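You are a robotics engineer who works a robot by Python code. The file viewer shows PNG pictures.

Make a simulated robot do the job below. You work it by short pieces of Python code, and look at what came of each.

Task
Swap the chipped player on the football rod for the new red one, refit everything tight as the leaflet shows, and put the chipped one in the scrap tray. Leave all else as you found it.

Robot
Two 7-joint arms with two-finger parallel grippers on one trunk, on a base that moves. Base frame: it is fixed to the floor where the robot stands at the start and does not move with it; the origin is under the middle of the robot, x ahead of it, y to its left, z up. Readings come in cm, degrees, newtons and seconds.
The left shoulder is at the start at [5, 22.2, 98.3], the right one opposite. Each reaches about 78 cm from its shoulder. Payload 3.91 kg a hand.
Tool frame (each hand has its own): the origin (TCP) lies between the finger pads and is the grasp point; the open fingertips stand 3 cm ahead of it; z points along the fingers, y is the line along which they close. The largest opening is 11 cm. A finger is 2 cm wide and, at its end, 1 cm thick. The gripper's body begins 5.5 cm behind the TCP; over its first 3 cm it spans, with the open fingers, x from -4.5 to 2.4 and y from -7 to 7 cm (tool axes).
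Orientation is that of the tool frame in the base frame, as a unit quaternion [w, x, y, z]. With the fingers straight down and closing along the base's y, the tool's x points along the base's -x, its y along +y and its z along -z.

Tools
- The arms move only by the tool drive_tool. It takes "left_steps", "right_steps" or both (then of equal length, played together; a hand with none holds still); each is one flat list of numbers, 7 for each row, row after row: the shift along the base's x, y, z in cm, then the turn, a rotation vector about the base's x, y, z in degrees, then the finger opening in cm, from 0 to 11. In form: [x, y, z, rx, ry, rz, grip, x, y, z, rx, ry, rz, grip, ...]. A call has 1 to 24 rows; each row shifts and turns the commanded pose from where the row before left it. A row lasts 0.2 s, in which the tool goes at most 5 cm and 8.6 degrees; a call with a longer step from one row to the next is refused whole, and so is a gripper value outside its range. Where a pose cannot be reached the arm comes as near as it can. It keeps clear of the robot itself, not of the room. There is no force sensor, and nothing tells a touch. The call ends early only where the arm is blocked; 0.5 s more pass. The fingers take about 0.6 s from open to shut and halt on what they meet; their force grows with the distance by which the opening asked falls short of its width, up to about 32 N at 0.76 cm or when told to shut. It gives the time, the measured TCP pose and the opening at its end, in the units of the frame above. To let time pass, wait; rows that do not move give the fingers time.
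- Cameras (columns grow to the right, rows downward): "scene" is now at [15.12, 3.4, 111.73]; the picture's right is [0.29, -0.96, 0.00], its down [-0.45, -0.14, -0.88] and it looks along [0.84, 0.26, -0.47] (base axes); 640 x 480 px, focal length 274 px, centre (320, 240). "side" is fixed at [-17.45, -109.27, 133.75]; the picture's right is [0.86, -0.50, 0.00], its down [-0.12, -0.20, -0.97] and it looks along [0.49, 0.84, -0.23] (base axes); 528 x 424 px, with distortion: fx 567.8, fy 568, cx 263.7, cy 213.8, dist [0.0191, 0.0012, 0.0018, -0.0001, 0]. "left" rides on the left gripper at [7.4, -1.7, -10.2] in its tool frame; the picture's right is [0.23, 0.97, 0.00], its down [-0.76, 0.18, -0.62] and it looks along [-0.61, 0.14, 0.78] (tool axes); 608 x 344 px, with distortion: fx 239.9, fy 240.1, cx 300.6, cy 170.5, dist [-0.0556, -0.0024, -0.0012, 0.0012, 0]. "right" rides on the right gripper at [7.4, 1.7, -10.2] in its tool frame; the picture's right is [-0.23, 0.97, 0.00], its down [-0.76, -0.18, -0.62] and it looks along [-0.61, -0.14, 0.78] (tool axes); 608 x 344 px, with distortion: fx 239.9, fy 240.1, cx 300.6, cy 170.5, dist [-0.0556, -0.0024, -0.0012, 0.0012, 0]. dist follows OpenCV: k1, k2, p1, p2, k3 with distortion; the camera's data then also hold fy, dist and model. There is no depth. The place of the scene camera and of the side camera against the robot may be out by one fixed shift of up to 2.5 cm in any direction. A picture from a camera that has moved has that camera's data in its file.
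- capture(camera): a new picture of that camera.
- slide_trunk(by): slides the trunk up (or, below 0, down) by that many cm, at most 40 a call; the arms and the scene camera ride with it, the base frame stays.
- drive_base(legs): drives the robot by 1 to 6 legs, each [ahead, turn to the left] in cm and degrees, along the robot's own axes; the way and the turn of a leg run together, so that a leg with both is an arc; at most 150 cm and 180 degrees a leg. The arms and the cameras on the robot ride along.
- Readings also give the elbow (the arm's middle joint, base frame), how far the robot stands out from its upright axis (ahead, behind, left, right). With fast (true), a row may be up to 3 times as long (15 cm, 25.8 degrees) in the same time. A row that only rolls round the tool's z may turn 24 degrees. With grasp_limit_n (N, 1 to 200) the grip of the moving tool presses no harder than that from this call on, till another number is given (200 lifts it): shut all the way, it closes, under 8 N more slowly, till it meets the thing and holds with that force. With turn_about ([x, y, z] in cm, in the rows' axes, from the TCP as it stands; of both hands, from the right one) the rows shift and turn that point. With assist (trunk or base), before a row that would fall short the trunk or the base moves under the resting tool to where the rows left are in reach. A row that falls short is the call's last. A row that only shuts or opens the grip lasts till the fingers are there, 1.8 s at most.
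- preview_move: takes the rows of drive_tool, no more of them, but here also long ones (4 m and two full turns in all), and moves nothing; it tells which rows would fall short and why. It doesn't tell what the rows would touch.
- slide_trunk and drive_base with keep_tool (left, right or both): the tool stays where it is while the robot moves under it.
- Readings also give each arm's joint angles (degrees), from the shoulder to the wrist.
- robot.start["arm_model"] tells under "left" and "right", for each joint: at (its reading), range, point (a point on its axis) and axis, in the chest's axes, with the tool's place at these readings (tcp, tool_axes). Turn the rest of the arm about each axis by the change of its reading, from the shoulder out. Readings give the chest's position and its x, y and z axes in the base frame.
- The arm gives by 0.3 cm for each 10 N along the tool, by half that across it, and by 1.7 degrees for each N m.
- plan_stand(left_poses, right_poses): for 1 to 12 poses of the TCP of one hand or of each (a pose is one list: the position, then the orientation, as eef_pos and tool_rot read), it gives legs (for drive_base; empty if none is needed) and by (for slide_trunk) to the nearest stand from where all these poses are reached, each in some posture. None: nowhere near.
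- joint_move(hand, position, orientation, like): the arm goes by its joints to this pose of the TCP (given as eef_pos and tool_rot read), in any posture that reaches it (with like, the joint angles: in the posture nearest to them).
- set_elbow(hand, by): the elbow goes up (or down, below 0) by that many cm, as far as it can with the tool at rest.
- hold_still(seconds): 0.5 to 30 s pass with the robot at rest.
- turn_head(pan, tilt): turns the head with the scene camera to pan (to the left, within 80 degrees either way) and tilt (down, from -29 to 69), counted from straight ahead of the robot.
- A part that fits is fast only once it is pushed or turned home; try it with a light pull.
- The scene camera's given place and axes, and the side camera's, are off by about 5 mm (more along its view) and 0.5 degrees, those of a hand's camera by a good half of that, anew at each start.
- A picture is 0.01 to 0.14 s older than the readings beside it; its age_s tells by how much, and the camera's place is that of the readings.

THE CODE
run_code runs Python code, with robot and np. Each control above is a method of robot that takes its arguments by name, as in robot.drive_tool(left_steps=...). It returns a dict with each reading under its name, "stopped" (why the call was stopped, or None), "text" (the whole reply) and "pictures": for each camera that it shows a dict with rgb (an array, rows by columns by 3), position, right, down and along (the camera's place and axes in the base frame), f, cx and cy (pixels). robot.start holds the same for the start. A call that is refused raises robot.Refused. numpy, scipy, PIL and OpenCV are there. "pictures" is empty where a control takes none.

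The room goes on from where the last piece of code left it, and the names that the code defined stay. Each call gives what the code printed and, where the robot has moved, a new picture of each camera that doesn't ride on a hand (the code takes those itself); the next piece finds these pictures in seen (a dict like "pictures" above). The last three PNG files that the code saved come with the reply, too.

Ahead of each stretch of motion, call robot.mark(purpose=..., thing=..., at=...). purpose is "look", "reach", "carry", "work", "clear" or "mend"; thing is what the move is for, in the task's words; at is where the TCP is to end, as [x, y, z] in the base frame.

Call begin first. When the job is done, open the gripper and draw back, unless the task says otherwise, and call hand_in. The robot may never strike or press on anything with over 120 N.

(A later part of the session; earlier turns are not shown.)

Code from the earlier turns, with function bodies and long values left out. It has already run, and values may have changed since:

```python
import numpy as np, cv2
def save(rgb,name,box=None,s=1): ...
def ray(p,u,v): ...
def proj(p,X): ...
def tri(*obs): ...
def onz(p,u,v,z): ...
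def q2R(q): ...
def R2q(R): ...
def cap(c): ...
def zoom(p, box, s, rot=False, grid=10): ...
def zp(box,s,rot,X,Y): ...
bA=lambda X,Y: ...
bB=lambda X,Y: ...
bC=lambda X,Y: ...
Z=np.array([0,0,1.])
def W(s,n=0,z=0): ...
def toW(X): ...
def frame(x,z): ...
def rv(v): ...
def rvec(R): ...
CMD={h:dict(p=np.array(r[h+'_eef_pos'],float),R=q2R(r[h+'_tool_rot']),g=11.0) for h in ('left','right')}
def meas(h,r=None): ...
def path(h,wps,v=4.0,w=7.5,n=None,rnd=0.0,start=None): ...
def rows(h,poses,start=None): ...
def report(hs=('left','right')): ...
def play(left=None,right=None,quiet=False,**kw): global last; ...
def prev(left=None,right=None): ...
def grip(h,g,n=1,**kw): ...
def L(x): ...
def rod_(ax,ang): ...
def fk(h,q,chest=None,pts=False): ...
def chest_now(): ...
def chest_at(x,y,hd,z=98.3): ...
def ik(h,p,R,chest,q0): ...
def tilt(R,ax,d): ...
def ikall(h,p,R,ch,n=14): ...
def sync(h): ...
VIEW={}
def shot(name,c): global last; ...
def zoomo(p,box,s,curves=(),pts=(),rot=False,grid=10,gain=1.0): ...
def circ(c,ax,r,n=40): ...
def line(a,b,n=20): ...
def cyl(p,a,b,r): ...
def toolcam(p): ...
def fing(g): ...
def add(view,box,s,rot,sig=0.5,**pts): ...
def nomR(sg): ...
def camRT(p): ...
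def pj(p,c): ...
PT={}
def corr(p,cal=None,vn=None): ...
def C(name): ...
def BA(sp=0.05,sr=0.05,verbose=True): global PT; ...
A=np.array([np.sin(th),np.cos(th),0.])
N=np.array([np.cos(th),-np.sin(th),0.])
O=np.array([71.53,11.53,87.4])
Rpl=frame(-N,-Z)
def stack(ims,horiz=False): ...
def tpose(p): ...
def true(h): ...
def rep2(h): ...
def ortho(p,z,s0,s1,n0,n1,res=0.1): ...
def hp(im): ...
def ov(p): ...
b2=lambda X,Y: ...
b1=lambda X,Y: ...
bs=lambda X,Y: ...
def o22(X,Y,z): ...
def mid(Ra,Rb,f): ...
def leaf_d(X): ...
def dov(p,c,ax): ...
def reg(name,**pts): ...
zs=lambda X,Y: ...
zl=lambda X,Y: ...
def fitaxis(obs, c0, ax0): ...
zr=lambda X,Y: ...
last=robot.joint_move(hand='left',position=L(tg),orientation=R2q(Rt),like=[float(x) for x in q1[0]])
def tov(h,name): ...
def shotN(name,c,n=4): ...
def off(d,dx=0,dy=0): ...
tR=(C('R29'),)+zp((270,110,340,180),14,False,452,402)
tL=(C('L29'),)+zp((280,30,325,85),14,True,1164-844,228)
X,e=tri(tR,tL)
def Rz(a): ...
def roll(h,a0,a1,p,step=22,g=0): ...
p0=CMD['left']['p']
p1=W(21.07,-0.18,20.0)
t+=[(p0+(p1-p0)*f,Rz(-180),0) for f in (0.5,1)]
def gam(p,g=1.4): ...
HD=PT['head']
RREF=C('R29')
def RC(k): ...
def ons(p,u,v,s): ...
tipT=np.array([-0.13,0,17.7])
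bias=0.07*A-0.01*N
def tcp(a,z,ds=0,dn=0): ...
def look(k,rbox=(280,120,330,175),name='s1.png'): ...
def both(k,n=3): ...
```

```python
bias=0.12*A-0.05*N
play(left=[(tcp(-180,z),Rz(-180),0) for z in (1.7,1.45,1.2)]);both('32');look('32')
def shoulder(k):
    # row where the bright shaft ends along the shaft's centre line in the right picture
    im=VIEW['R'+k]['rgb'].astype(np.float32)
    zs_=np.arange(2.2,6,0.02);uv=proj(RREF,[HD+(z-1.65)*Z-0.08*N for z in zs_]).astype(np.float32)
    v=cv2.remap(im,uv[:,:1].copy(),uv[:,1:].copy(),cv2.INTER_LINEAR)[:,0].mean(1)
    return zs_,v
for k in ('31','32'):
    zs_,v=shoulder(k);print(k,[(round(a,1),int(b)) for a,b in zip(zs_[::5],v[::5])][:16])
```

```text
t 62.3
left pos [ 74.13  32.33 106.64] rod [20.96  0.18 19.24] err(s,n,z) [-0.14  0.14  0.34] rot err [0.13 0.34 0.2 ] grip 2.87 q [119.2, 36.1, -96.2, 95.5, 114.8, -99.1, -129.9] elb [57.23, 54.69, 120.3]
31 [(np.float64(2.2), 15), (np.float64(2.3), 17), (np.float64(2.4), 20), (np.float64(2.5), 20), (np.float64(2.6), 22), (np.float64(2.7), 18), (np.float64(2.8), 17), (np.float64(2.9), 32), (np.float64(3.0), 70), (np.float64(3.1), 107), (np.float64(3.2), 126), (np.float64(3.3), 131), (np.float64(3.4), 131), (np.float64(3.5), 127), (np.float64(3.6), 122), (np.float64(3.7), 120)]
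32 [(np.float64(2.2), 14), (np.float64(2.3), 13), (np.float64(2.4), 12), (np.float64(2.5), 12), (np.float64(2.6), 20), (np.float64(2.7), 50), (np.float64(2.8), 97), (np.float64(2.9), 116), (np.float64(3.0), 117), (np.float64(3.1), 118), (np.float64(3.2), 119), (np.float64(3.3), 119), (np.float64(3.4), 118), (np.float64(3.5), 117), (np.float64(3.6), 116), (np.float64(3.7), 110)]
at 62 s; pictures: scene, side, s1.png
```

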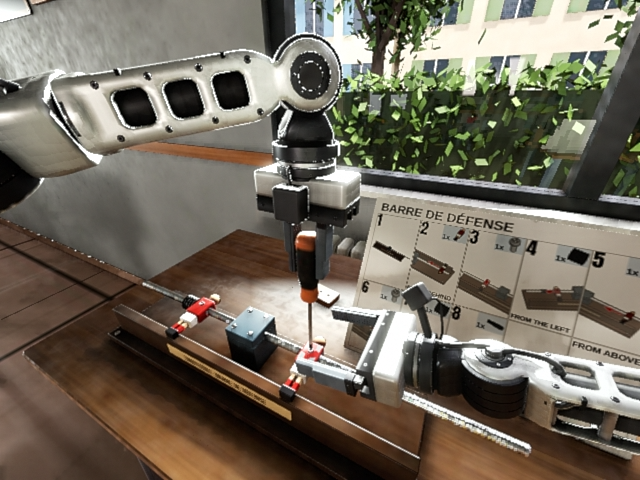

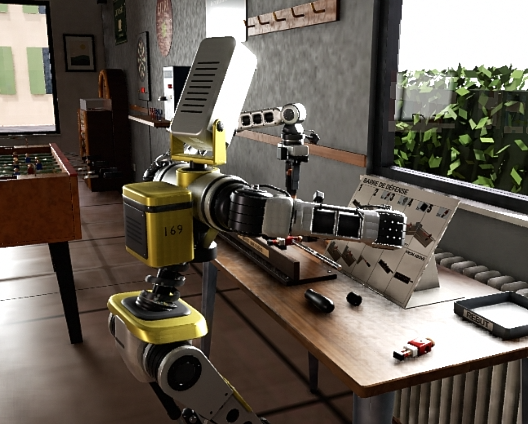

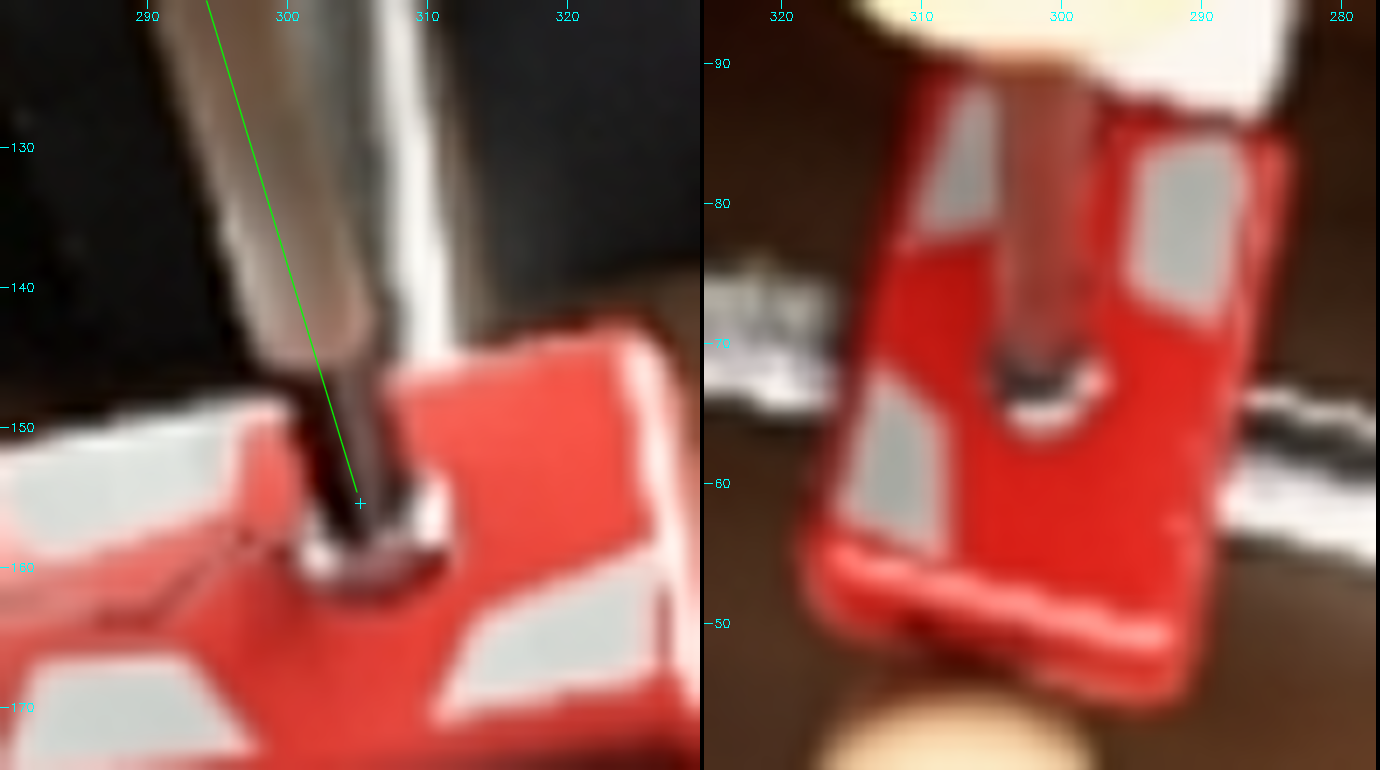

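```python
robot.mark(purpose="work",thing="screw of the chipped player (unscrew)",at=L(tcp(0,1.2)))
def turn(a0,a1,z0,z1=None,step=8):
    z1=z0 if z1 is None else z1
    n=max(1,int(np.ceil(abs(a1-a0)/step)))
    if n>=4 and step>10:
        n+=1;w=np.ones(n);w[0]=w[-1]=0.5
    else: w=np.ones(n)
    return [(tcp(a0+(a1-a0)*f,z0+(z1-z0)*f),Rz(a0+(a1-a0)*f),0) for f in np.cumsum(w)/w.sum()]
def sh(k):
    zs_,v=shoulder(k);hi=np.median(v[(zs_>4.2)]);i=np.argmin(v[zs_<4.2]);lo=v[i];j=i+np.argmax(v[i:]>(lo+min(hi,125))/2);return round(zs_[j],2)
play(left=turn(-180,-132,1.2));both('33');look('33');print(sh('31'),sh('32'),sh('33'))
```

```text
t 63.9
left pos [ 73.95  32.43 106.75] rod [ 2.104e+01 -1.000e-02  1.935e+01] err(s,n,z) [-0.16 -0.01  0.45] rot err [-0.11 -0.04 -0.05] grip 2.87 q [123.5, 36.0, -101.9, 96.0, 117.5, -95.7, -83.5] elb [56.39, 54.71, 121.84]
2.96 2.68 2.7
at 64 s; pictures: scene, side, s1.png
```

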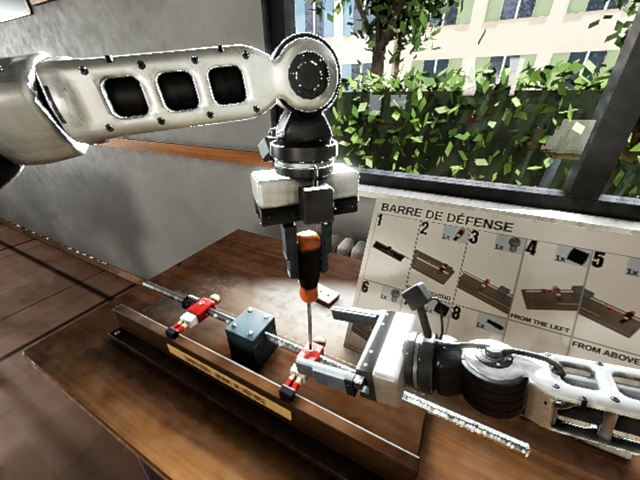

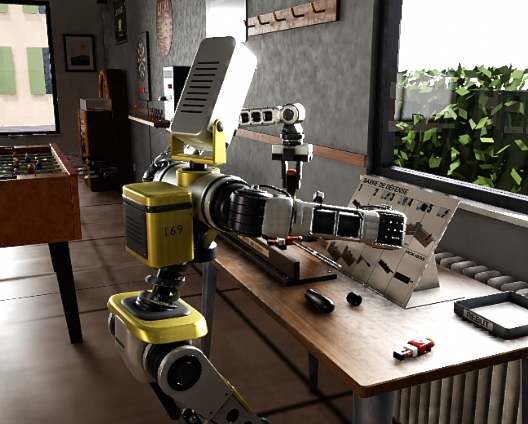

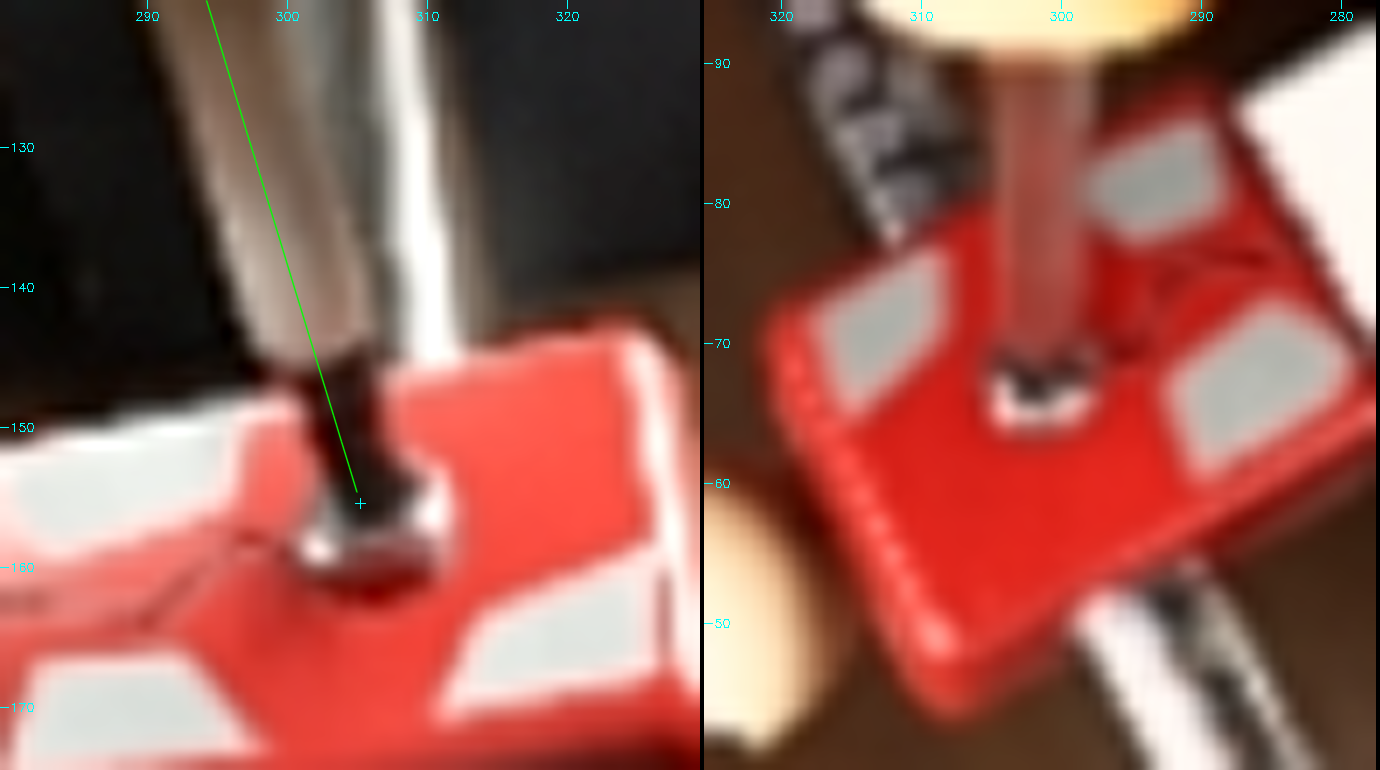

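```python
t=turn(-132,115,1.2,1.25,step=18)
prev(left=t)
try: play(left=t)
except robot.Refused as e:
    print('refused',e); play(left=t,fast=True)
both('34');look('34');print(sh('34'))
```

```text
every row is in reach
t 67.2
left pos [ 73.91  32.3  106.66] rod [20.91 -0.03 19.26] err(s,n,z) [-0.07  0.01  0.31] rot err [0.07 0.09 0.01] grip 2.87 q [141.6, 28.6, -127.6, 96.1, 133.2, -81.3, 153.6] elb [52.8, 51.61, 128.71]
2.62
at 67 s; pictures: scene, side, s1.png
```

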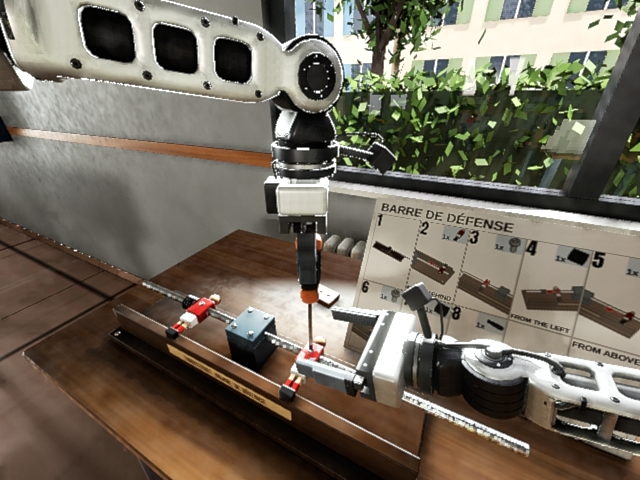

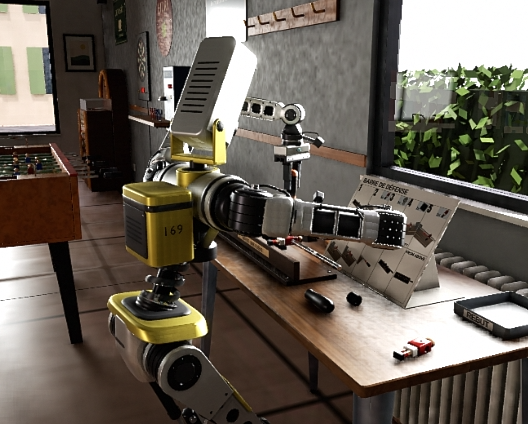

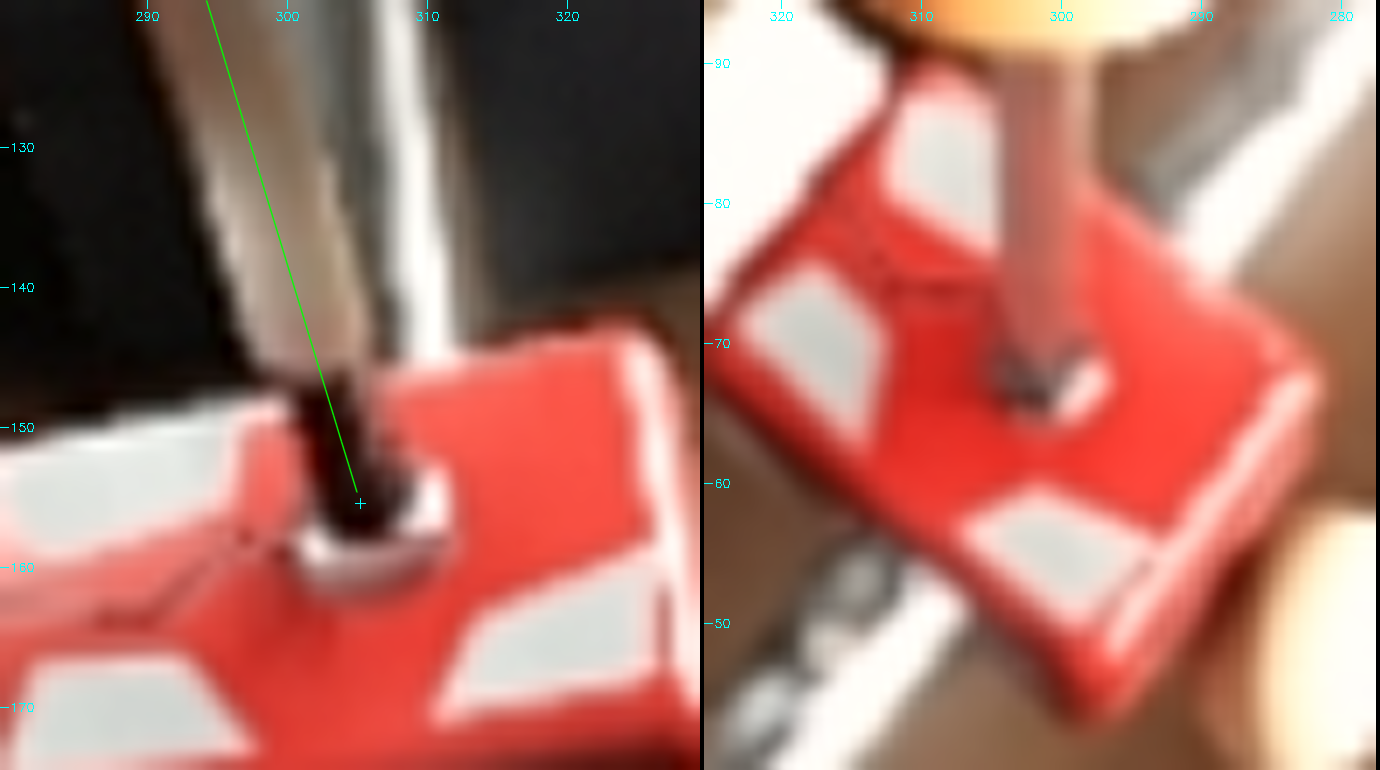

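```python
play(left=[(tcp(115,z),Rz(115),0) for z in (1.7,2.3,2.6)]);both('35');look('35');print(sh('35'))
save(stack([zoom(gam(VIEW['R'+k],1.0),(292,144,320,170),18) for k in ('29','30','35')],True),'s2.png')
```

```text
t 68.3
left pos [ 73.97  32.31 107.57] rod [20.92  0.03 20.17] err(s,n,z) [-0.06  0.07 -0.13] rot err [ 0.04  0.25 -0.08] grip 2.87 q [142.1, 28.4, -126.9, 94.8, 133.9, -82.9, 153.1] elb [52.49, 51.46, 128.79]
3.6
at 68 s; pictures: scene, side, s1.png, s2.png
```

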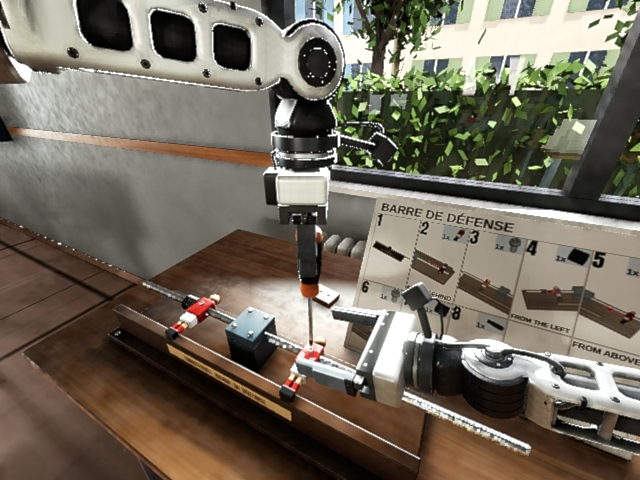

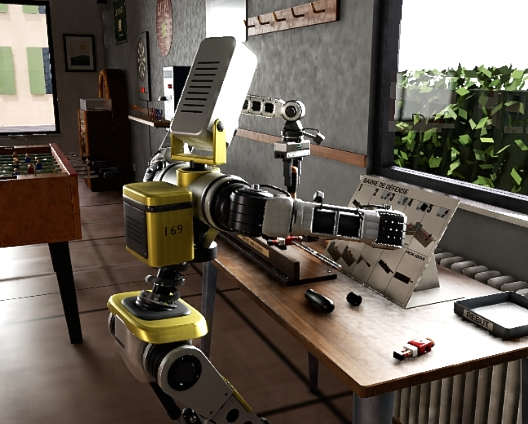

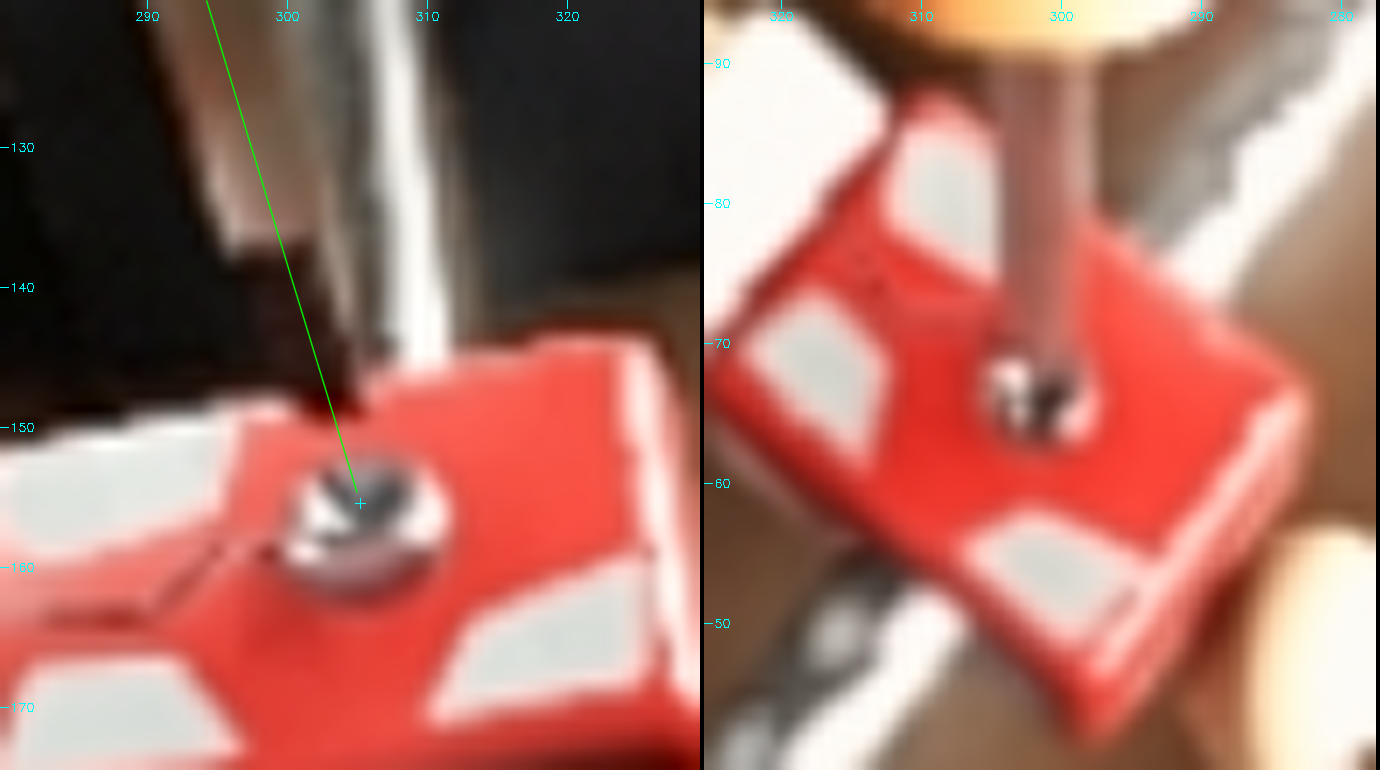

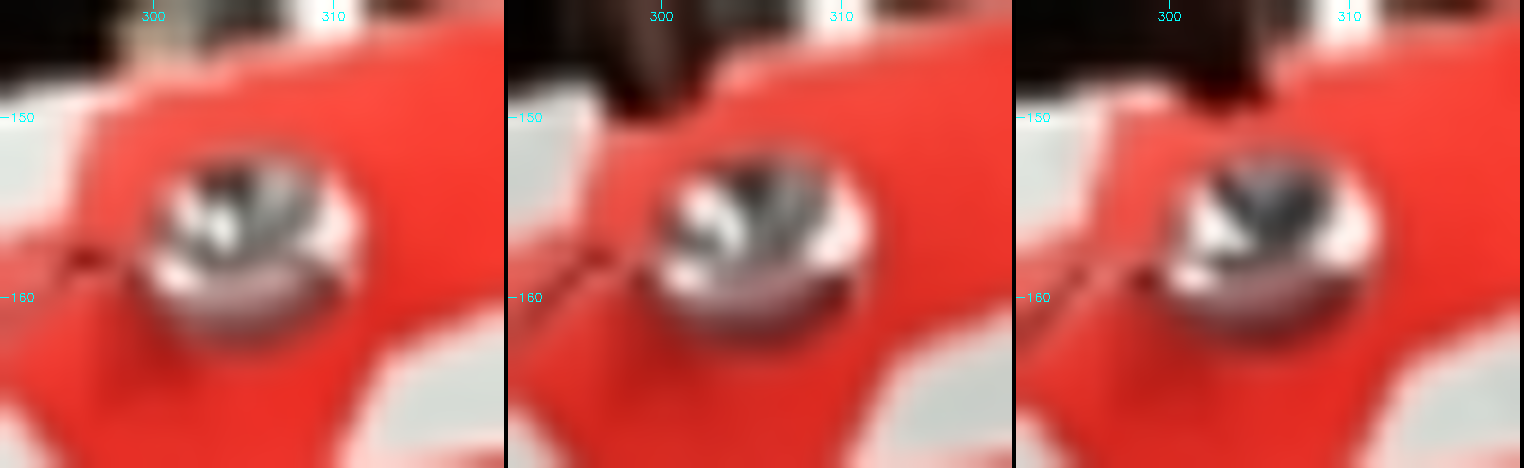

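```python
prev(left=turn(115,-245,2.6,step=20))
prev(left=turn(115,145,2.6,step=5))
```

```text
left hand would fall short: row 18, 19 (row 18: joint 6, 7 at its end (1 is at the shoulder); short by 0.1 cm and 7.0 degrees; another posture of the arm reaches the last pose; with assist the robot looks for a place from which the rows are in reach)
every row is in reach
at 68 s; pictures: scene, side
```

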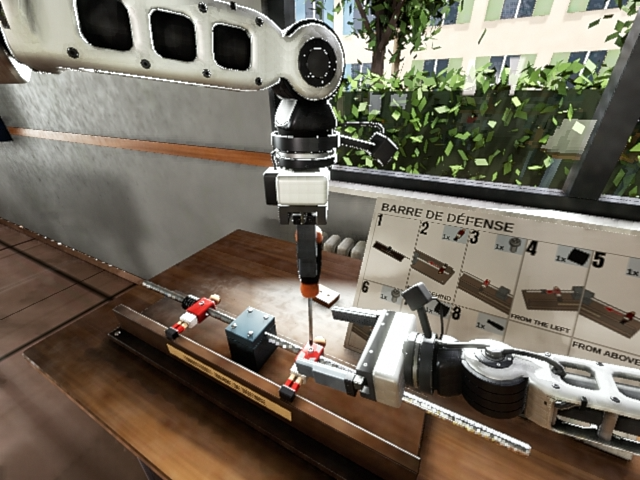

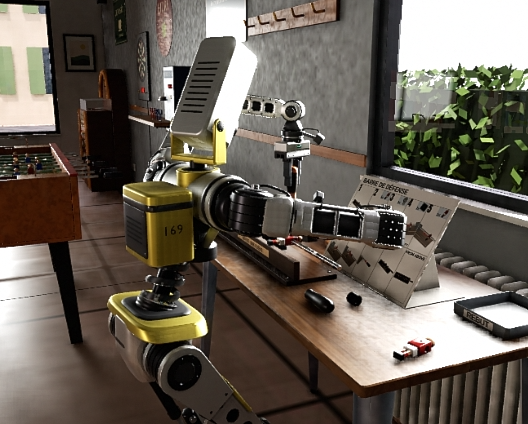

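```python
t=turn(115,-155,2.6,step=22)+[(tcp(-155,z),Rz(-155),0) for z in (2.2,1.9,1.6,1.35)]
play(left=t);both('36');look('36');print(sh('36'))
```

```text
t 72.0
left pos [ 73.95  32.42 106.55] rod [21.03 -0.   19.15] err(s,n,z) [-0.12 -0.03  0.1 ] rot err [ 0.08  0.24 -0.19] grip 2.87 q [113.6, 36.5, -88.5, 95.7, 111.0, -103.4, -103.1] elb [57.9, 55.26, 118.2]
2.62
at 72 s; pictures: scene, side, s1.png
```

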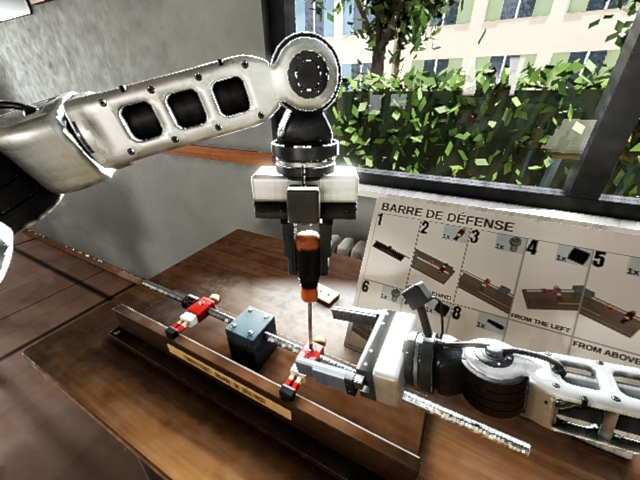

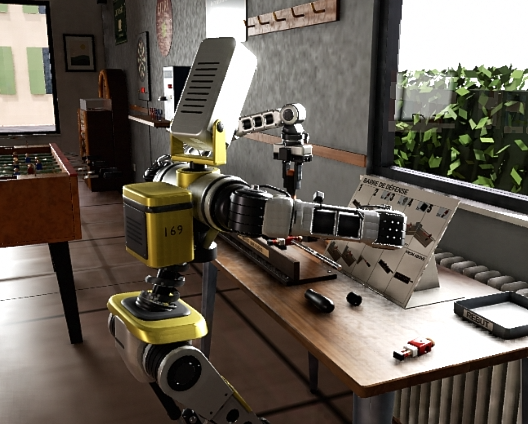

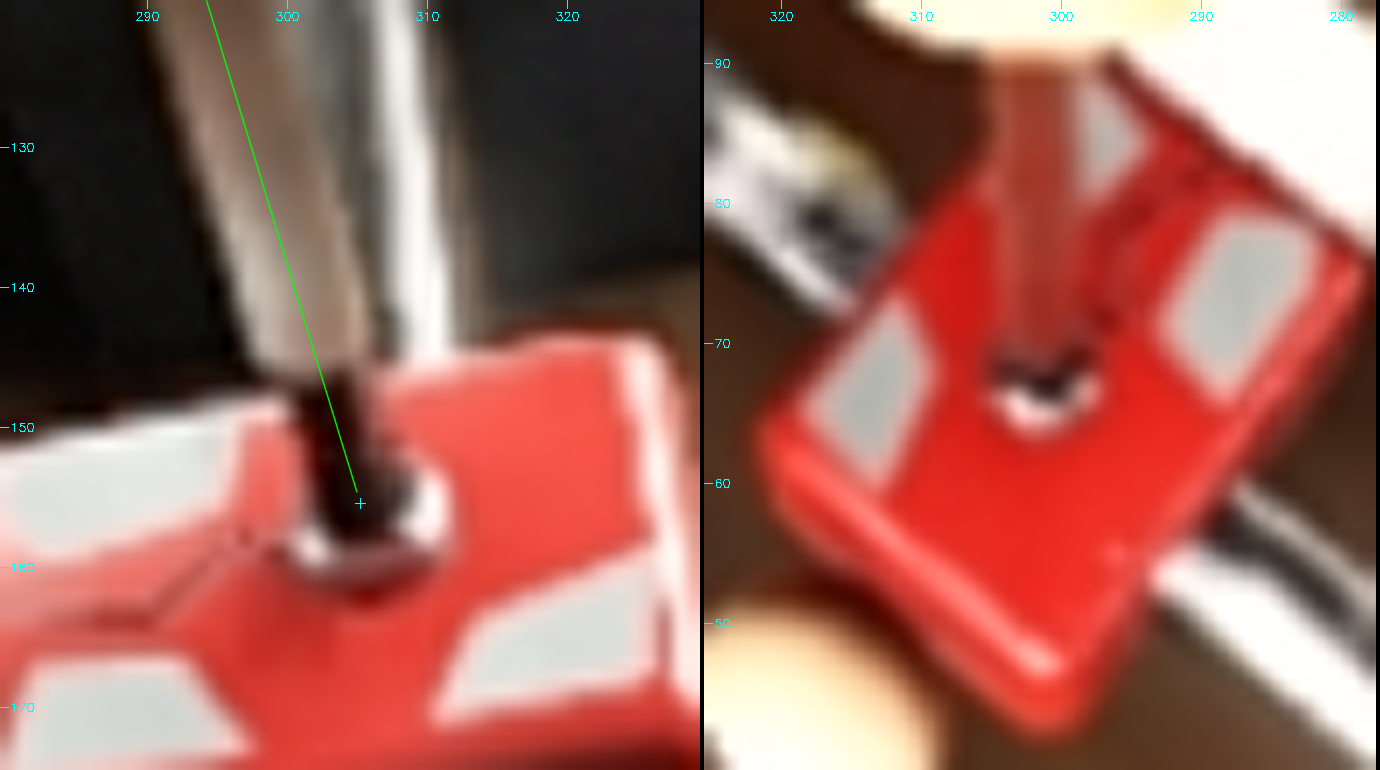

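```python
t=[(tcp(-155,1.25),Rz(-155),0)]+turn(-155,115,1.25,1.3,step=20)
play(left=t);both('37');print(sh('37'))
play(left=[(tcp(115,z),Rz(115),0) for z in (1.8,2.4,2.7)],quiet=True);both('38');print(sh('38'))
def heads(*ks,box=(290,138,322,170),s=12): save(stack([zoom(VIEW['R'+k],box,s) for k in ks],True),'s2.png')
heads('30','35','37','38')
```

```text
t 75.6
left pos [ 74.01  32.37 106.7 ] rod [20.99  0.06 19.3 ] err(s,n,z) [0.01 0.1  0.3 ] rot err [ 0.    0.   -0.24] grip 2.87 q [140.5, 29.5, -125.6, 96.1, 131.8, -82.5, 154.4] elb [53.29, 51.7, 128.03]
2.66
3.64
at 77 s; pictures: scene, side, s2.png
```

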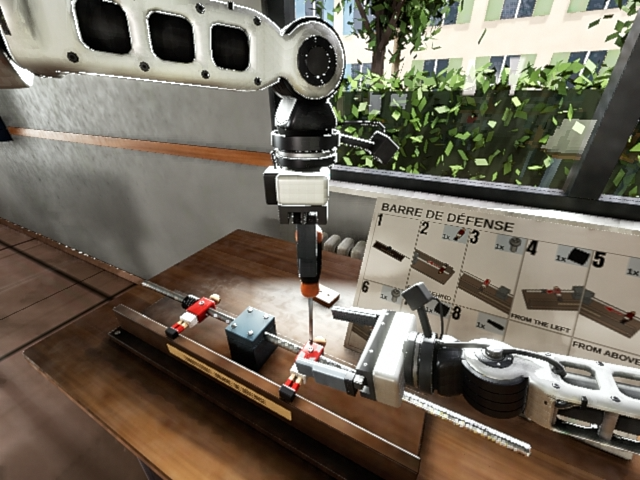

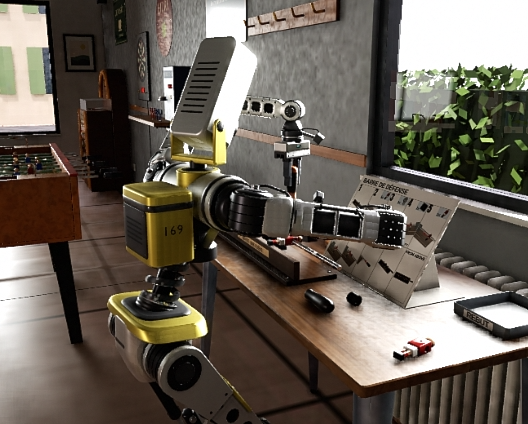

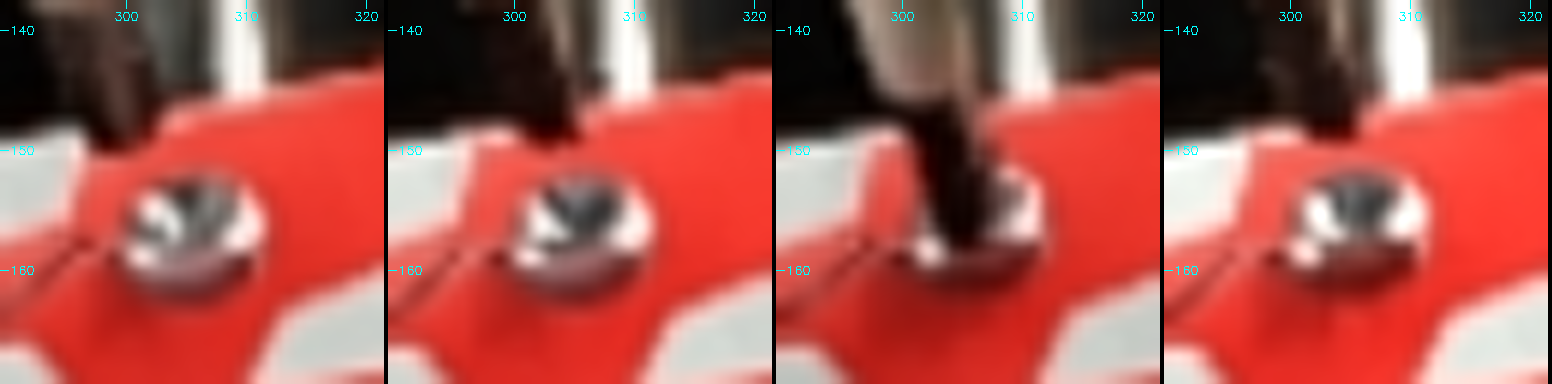

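```python
zs0=1.3
def stroke(k):
    global zs0
    zl=CMD['left']['p'][2]-17.7-O[2]
    t=turn(115,-155,zl,step=22)+[(tcp(-155,zs0+d),Rz(-155),0) for d in (0.85,0.5,0.2,0)]
    play(left=t,quiet=True);shotN('R'+k+'a','right',2)
    play(left=turn(-155,115,zs0,zs0+0.055,step=20),quiet=True);shotN('R'+k+'b','right',2);e=(toW(meas('left')[0])-toW(CMD['left']['p'])).round(2)
    zs0+=0.055
    play(left=[(tcp(115,zs0+d),Rz(115),0) for d in (0.5,1.1,1.35)],quiet=True);both(k)
    print(k,'zs0',round(zs0,2),'shoulder',sh(k+'a'),sh(k+'b'),sh(k),'err',e,'t',last['time_s'])
stroke('39');heads('38','39a','39b','39')
```

```text
39 zs0 1.35 shoulder 2.74 2.72 3.6 err [-0.09 -0.05  0.33] t 84.7
at 85 s; pictures: scene, side, s2.png
```

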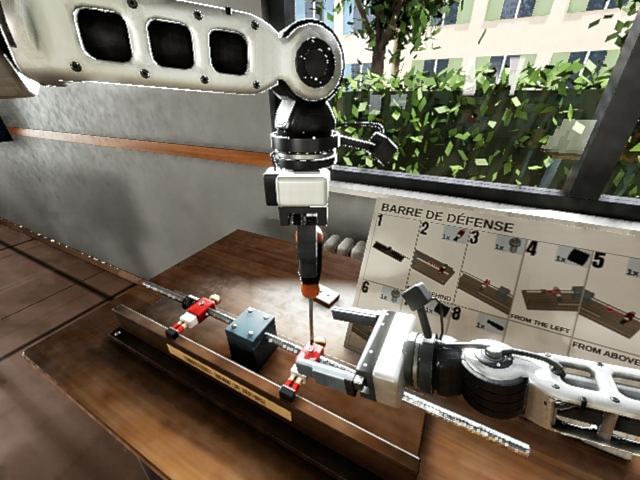

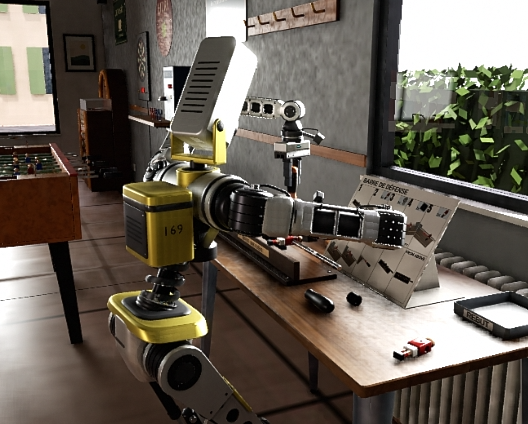

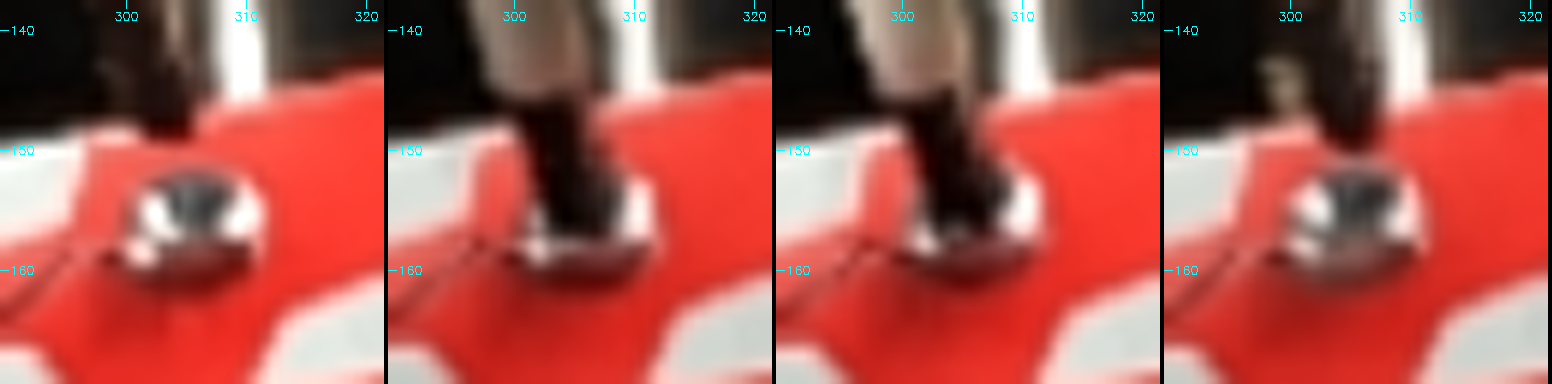

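```python
save(stack([zoom(VIEW['L'+k],(278,50,326,130),8,True) for k in ('29','35','38','39')],True),'s1.png')
save(stack([zoomo(RC(k),(235,0,330,175),4,[line(HD+.1*Z,HD+14*Z)]) for k in ('30','35','38','39')],True),'s2.png')
for k in ('29','30','35','38','39'):
    p_,R_=tpose(VIEW['L'+k]);print(k,toW(p_),toW(p_+R_@tipT),(np.array([A,N,Z])@R_[:,2]).round(4))
report(['left'])
```

```text
29 [21.03 -0.12 21.31] [2.111e+01 2.000e-02 3.610e+00] [ 4.5e-03  9.0e-04 -1.0e+00]
30 [21.05 -0.43 20.08] [21.05 -0.64  2.38] [ 3.0e-04 -4.3e-03 -1.0e+00]
35 [21.07 -0.04 20.24] [21.19 -0.16  2.54] [ 3.0000e-04 -3.6000e-03 -1.0001e+00]
38 [20.89 -0.17 20.37] [21.06 -0.21  2.67] [ 2.4000e-03  9.0000e-04 -1.0001e+00]
39 [20.97 -0.13 20.34] [21.12 -0.11  2.64] [ 0.0016  0.0046 -1.    ]
left pos [ 74.19  32.17 107.71] rod [20.81  0.26 20.31] err(s,n,z) [-0.17  0.3  -0.09] rot err [-0.11 -0.35 -0.15] grip 2.87 q [139.3, 30.4, -122.5, 95.3, 130.5, -84.8, 155.6] elb [53.14, 52.33, 127.55]
at 85 s; pictures: s1.png, s2.png
```

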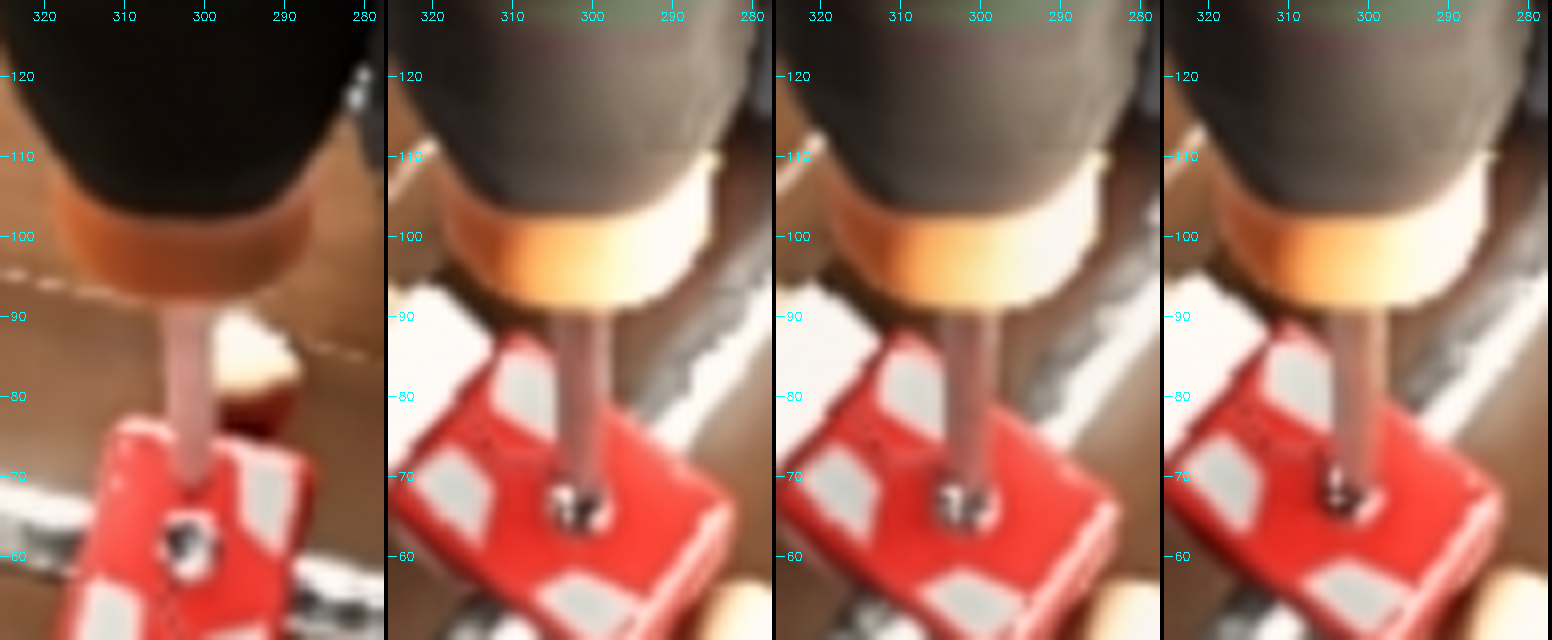

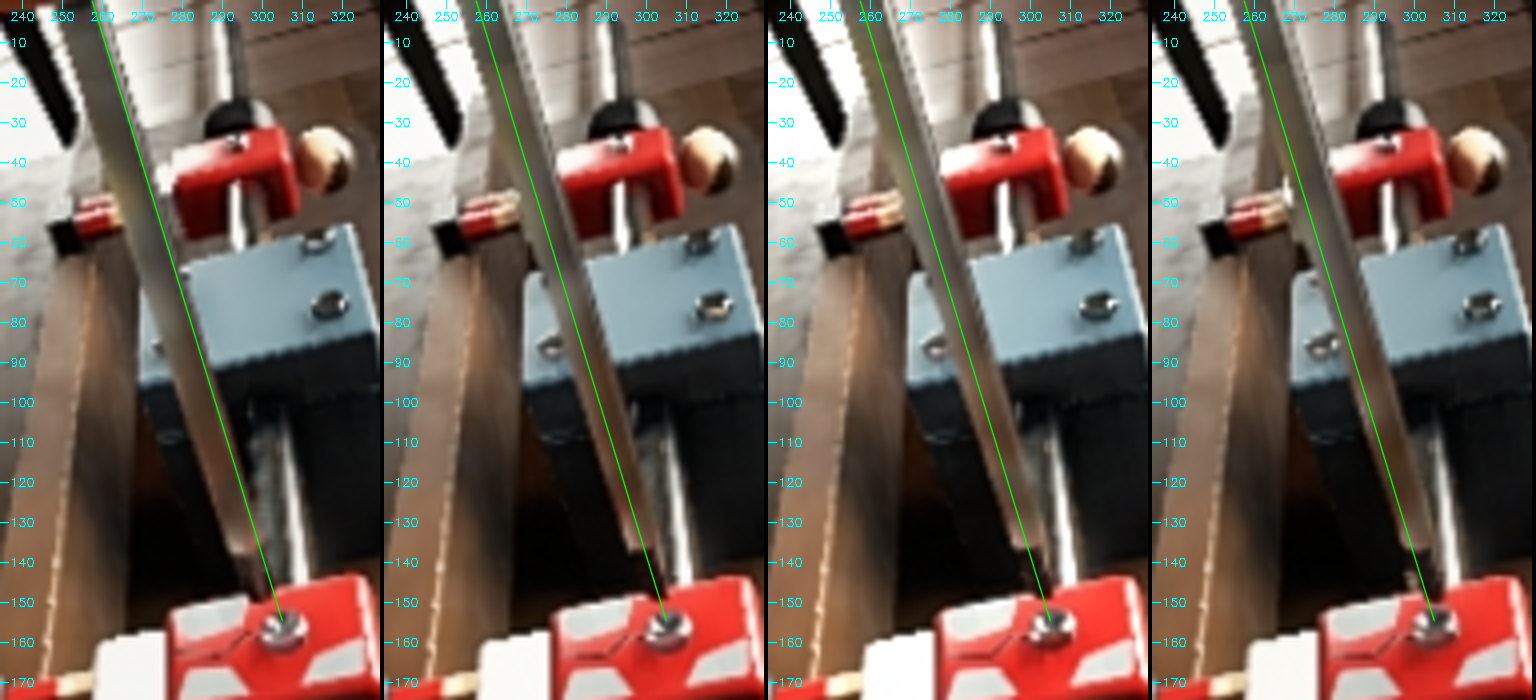

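```python
bias=bias+0.07*A-0.08*N
stroke('40');heads('39','40a','40b','40');look('40')
```

```text
40 zs0 1.41 shoulder 2.84 2.82 3.66 err [-0.29  0.12  0.3 ] t 92.9
at 93 s; pictures: scene, side, s2.png, s1.png
```

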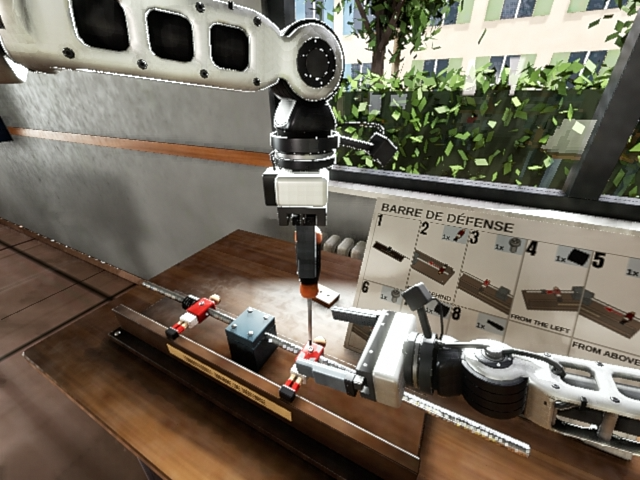

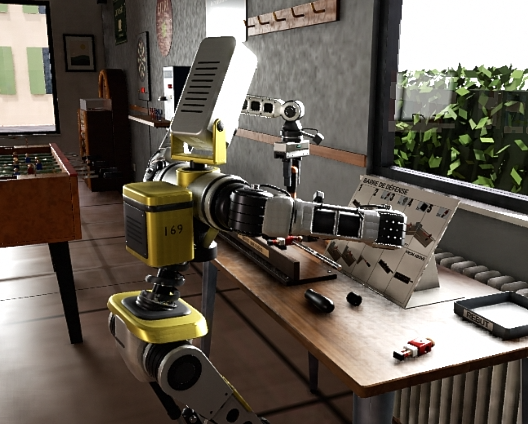

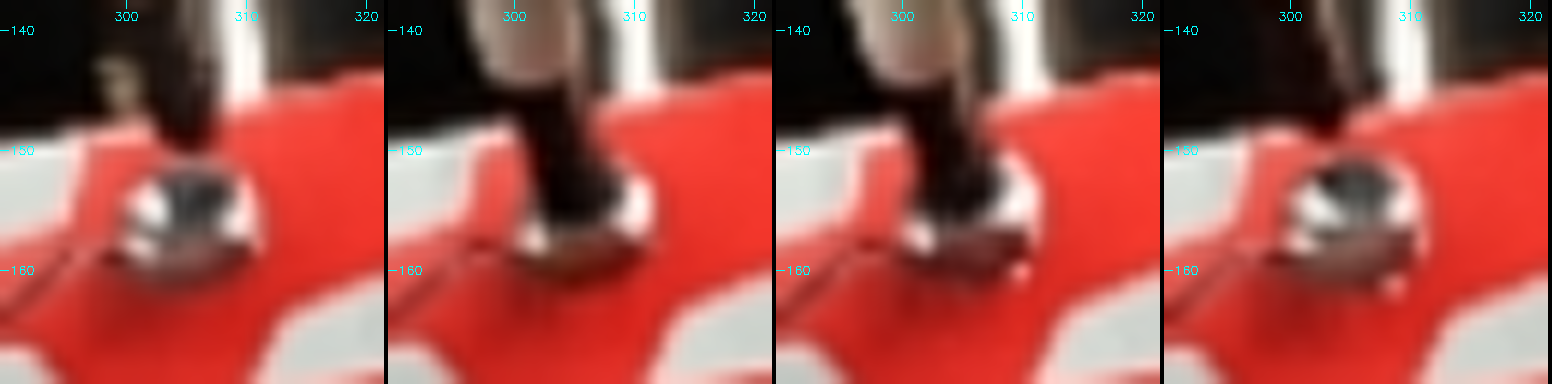

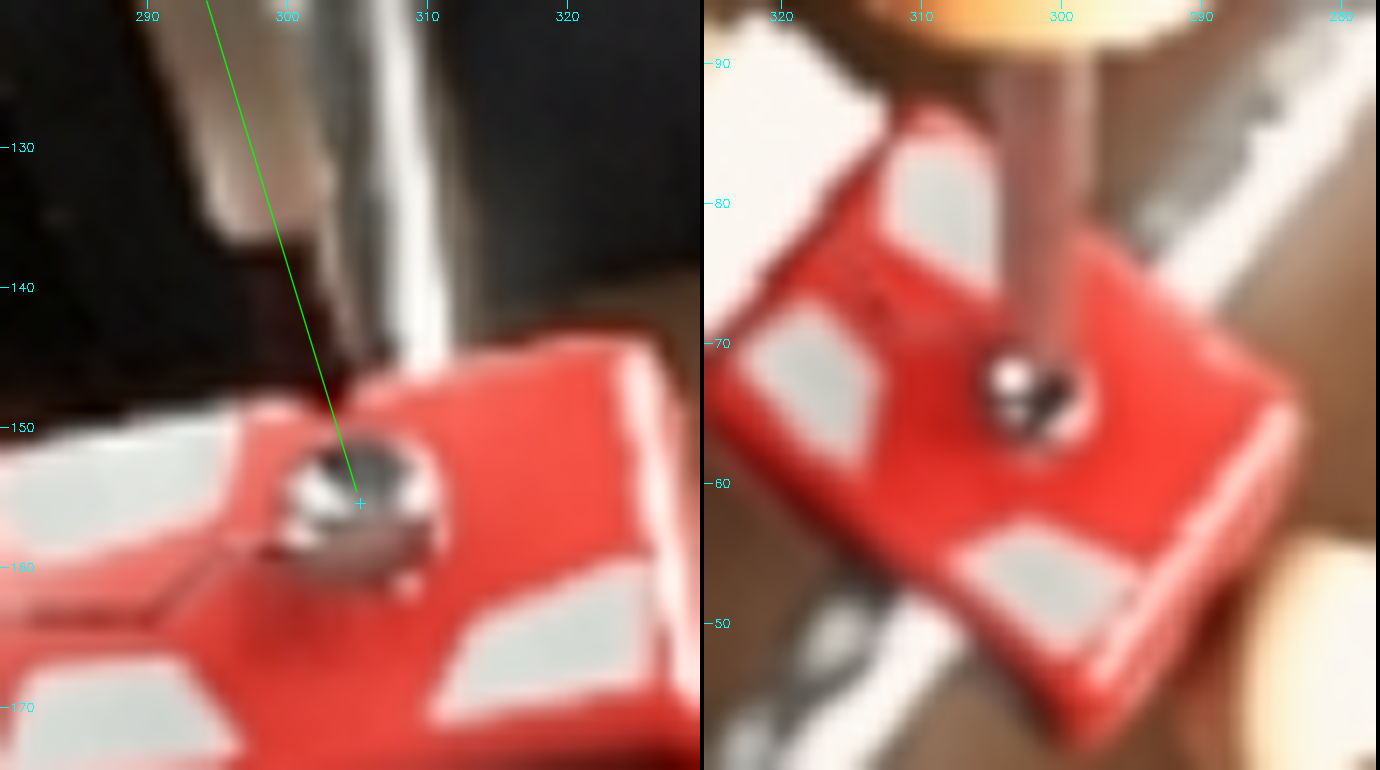

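```python
def redfrac(k):
    im=VIEW['R'+k]['rgb'][153:159,302:309].astype(float);return round(float(((im[...,0]-im[...,1])>110).mean()),2)
for k in ('41','42'):
    stroke(k);print('red',redfrac(k))
    if redfrac(k)>0.2: break
heads('40','41b','41',k+'b',k,s=9);look(k)
```

```text
41 zs0 1.46 shoulder 2.86 2.86 3.64 err [-0.14  0.04  0.28] t 100.8
red 0.0
42 zs0 1.52 shoulder 2.88 2.92 3.46 err [-0.18 -0.05  0.2 ] t 108.9
red 0.0
at 109 s; pictures: scene, side, s2.png, s1.png
```

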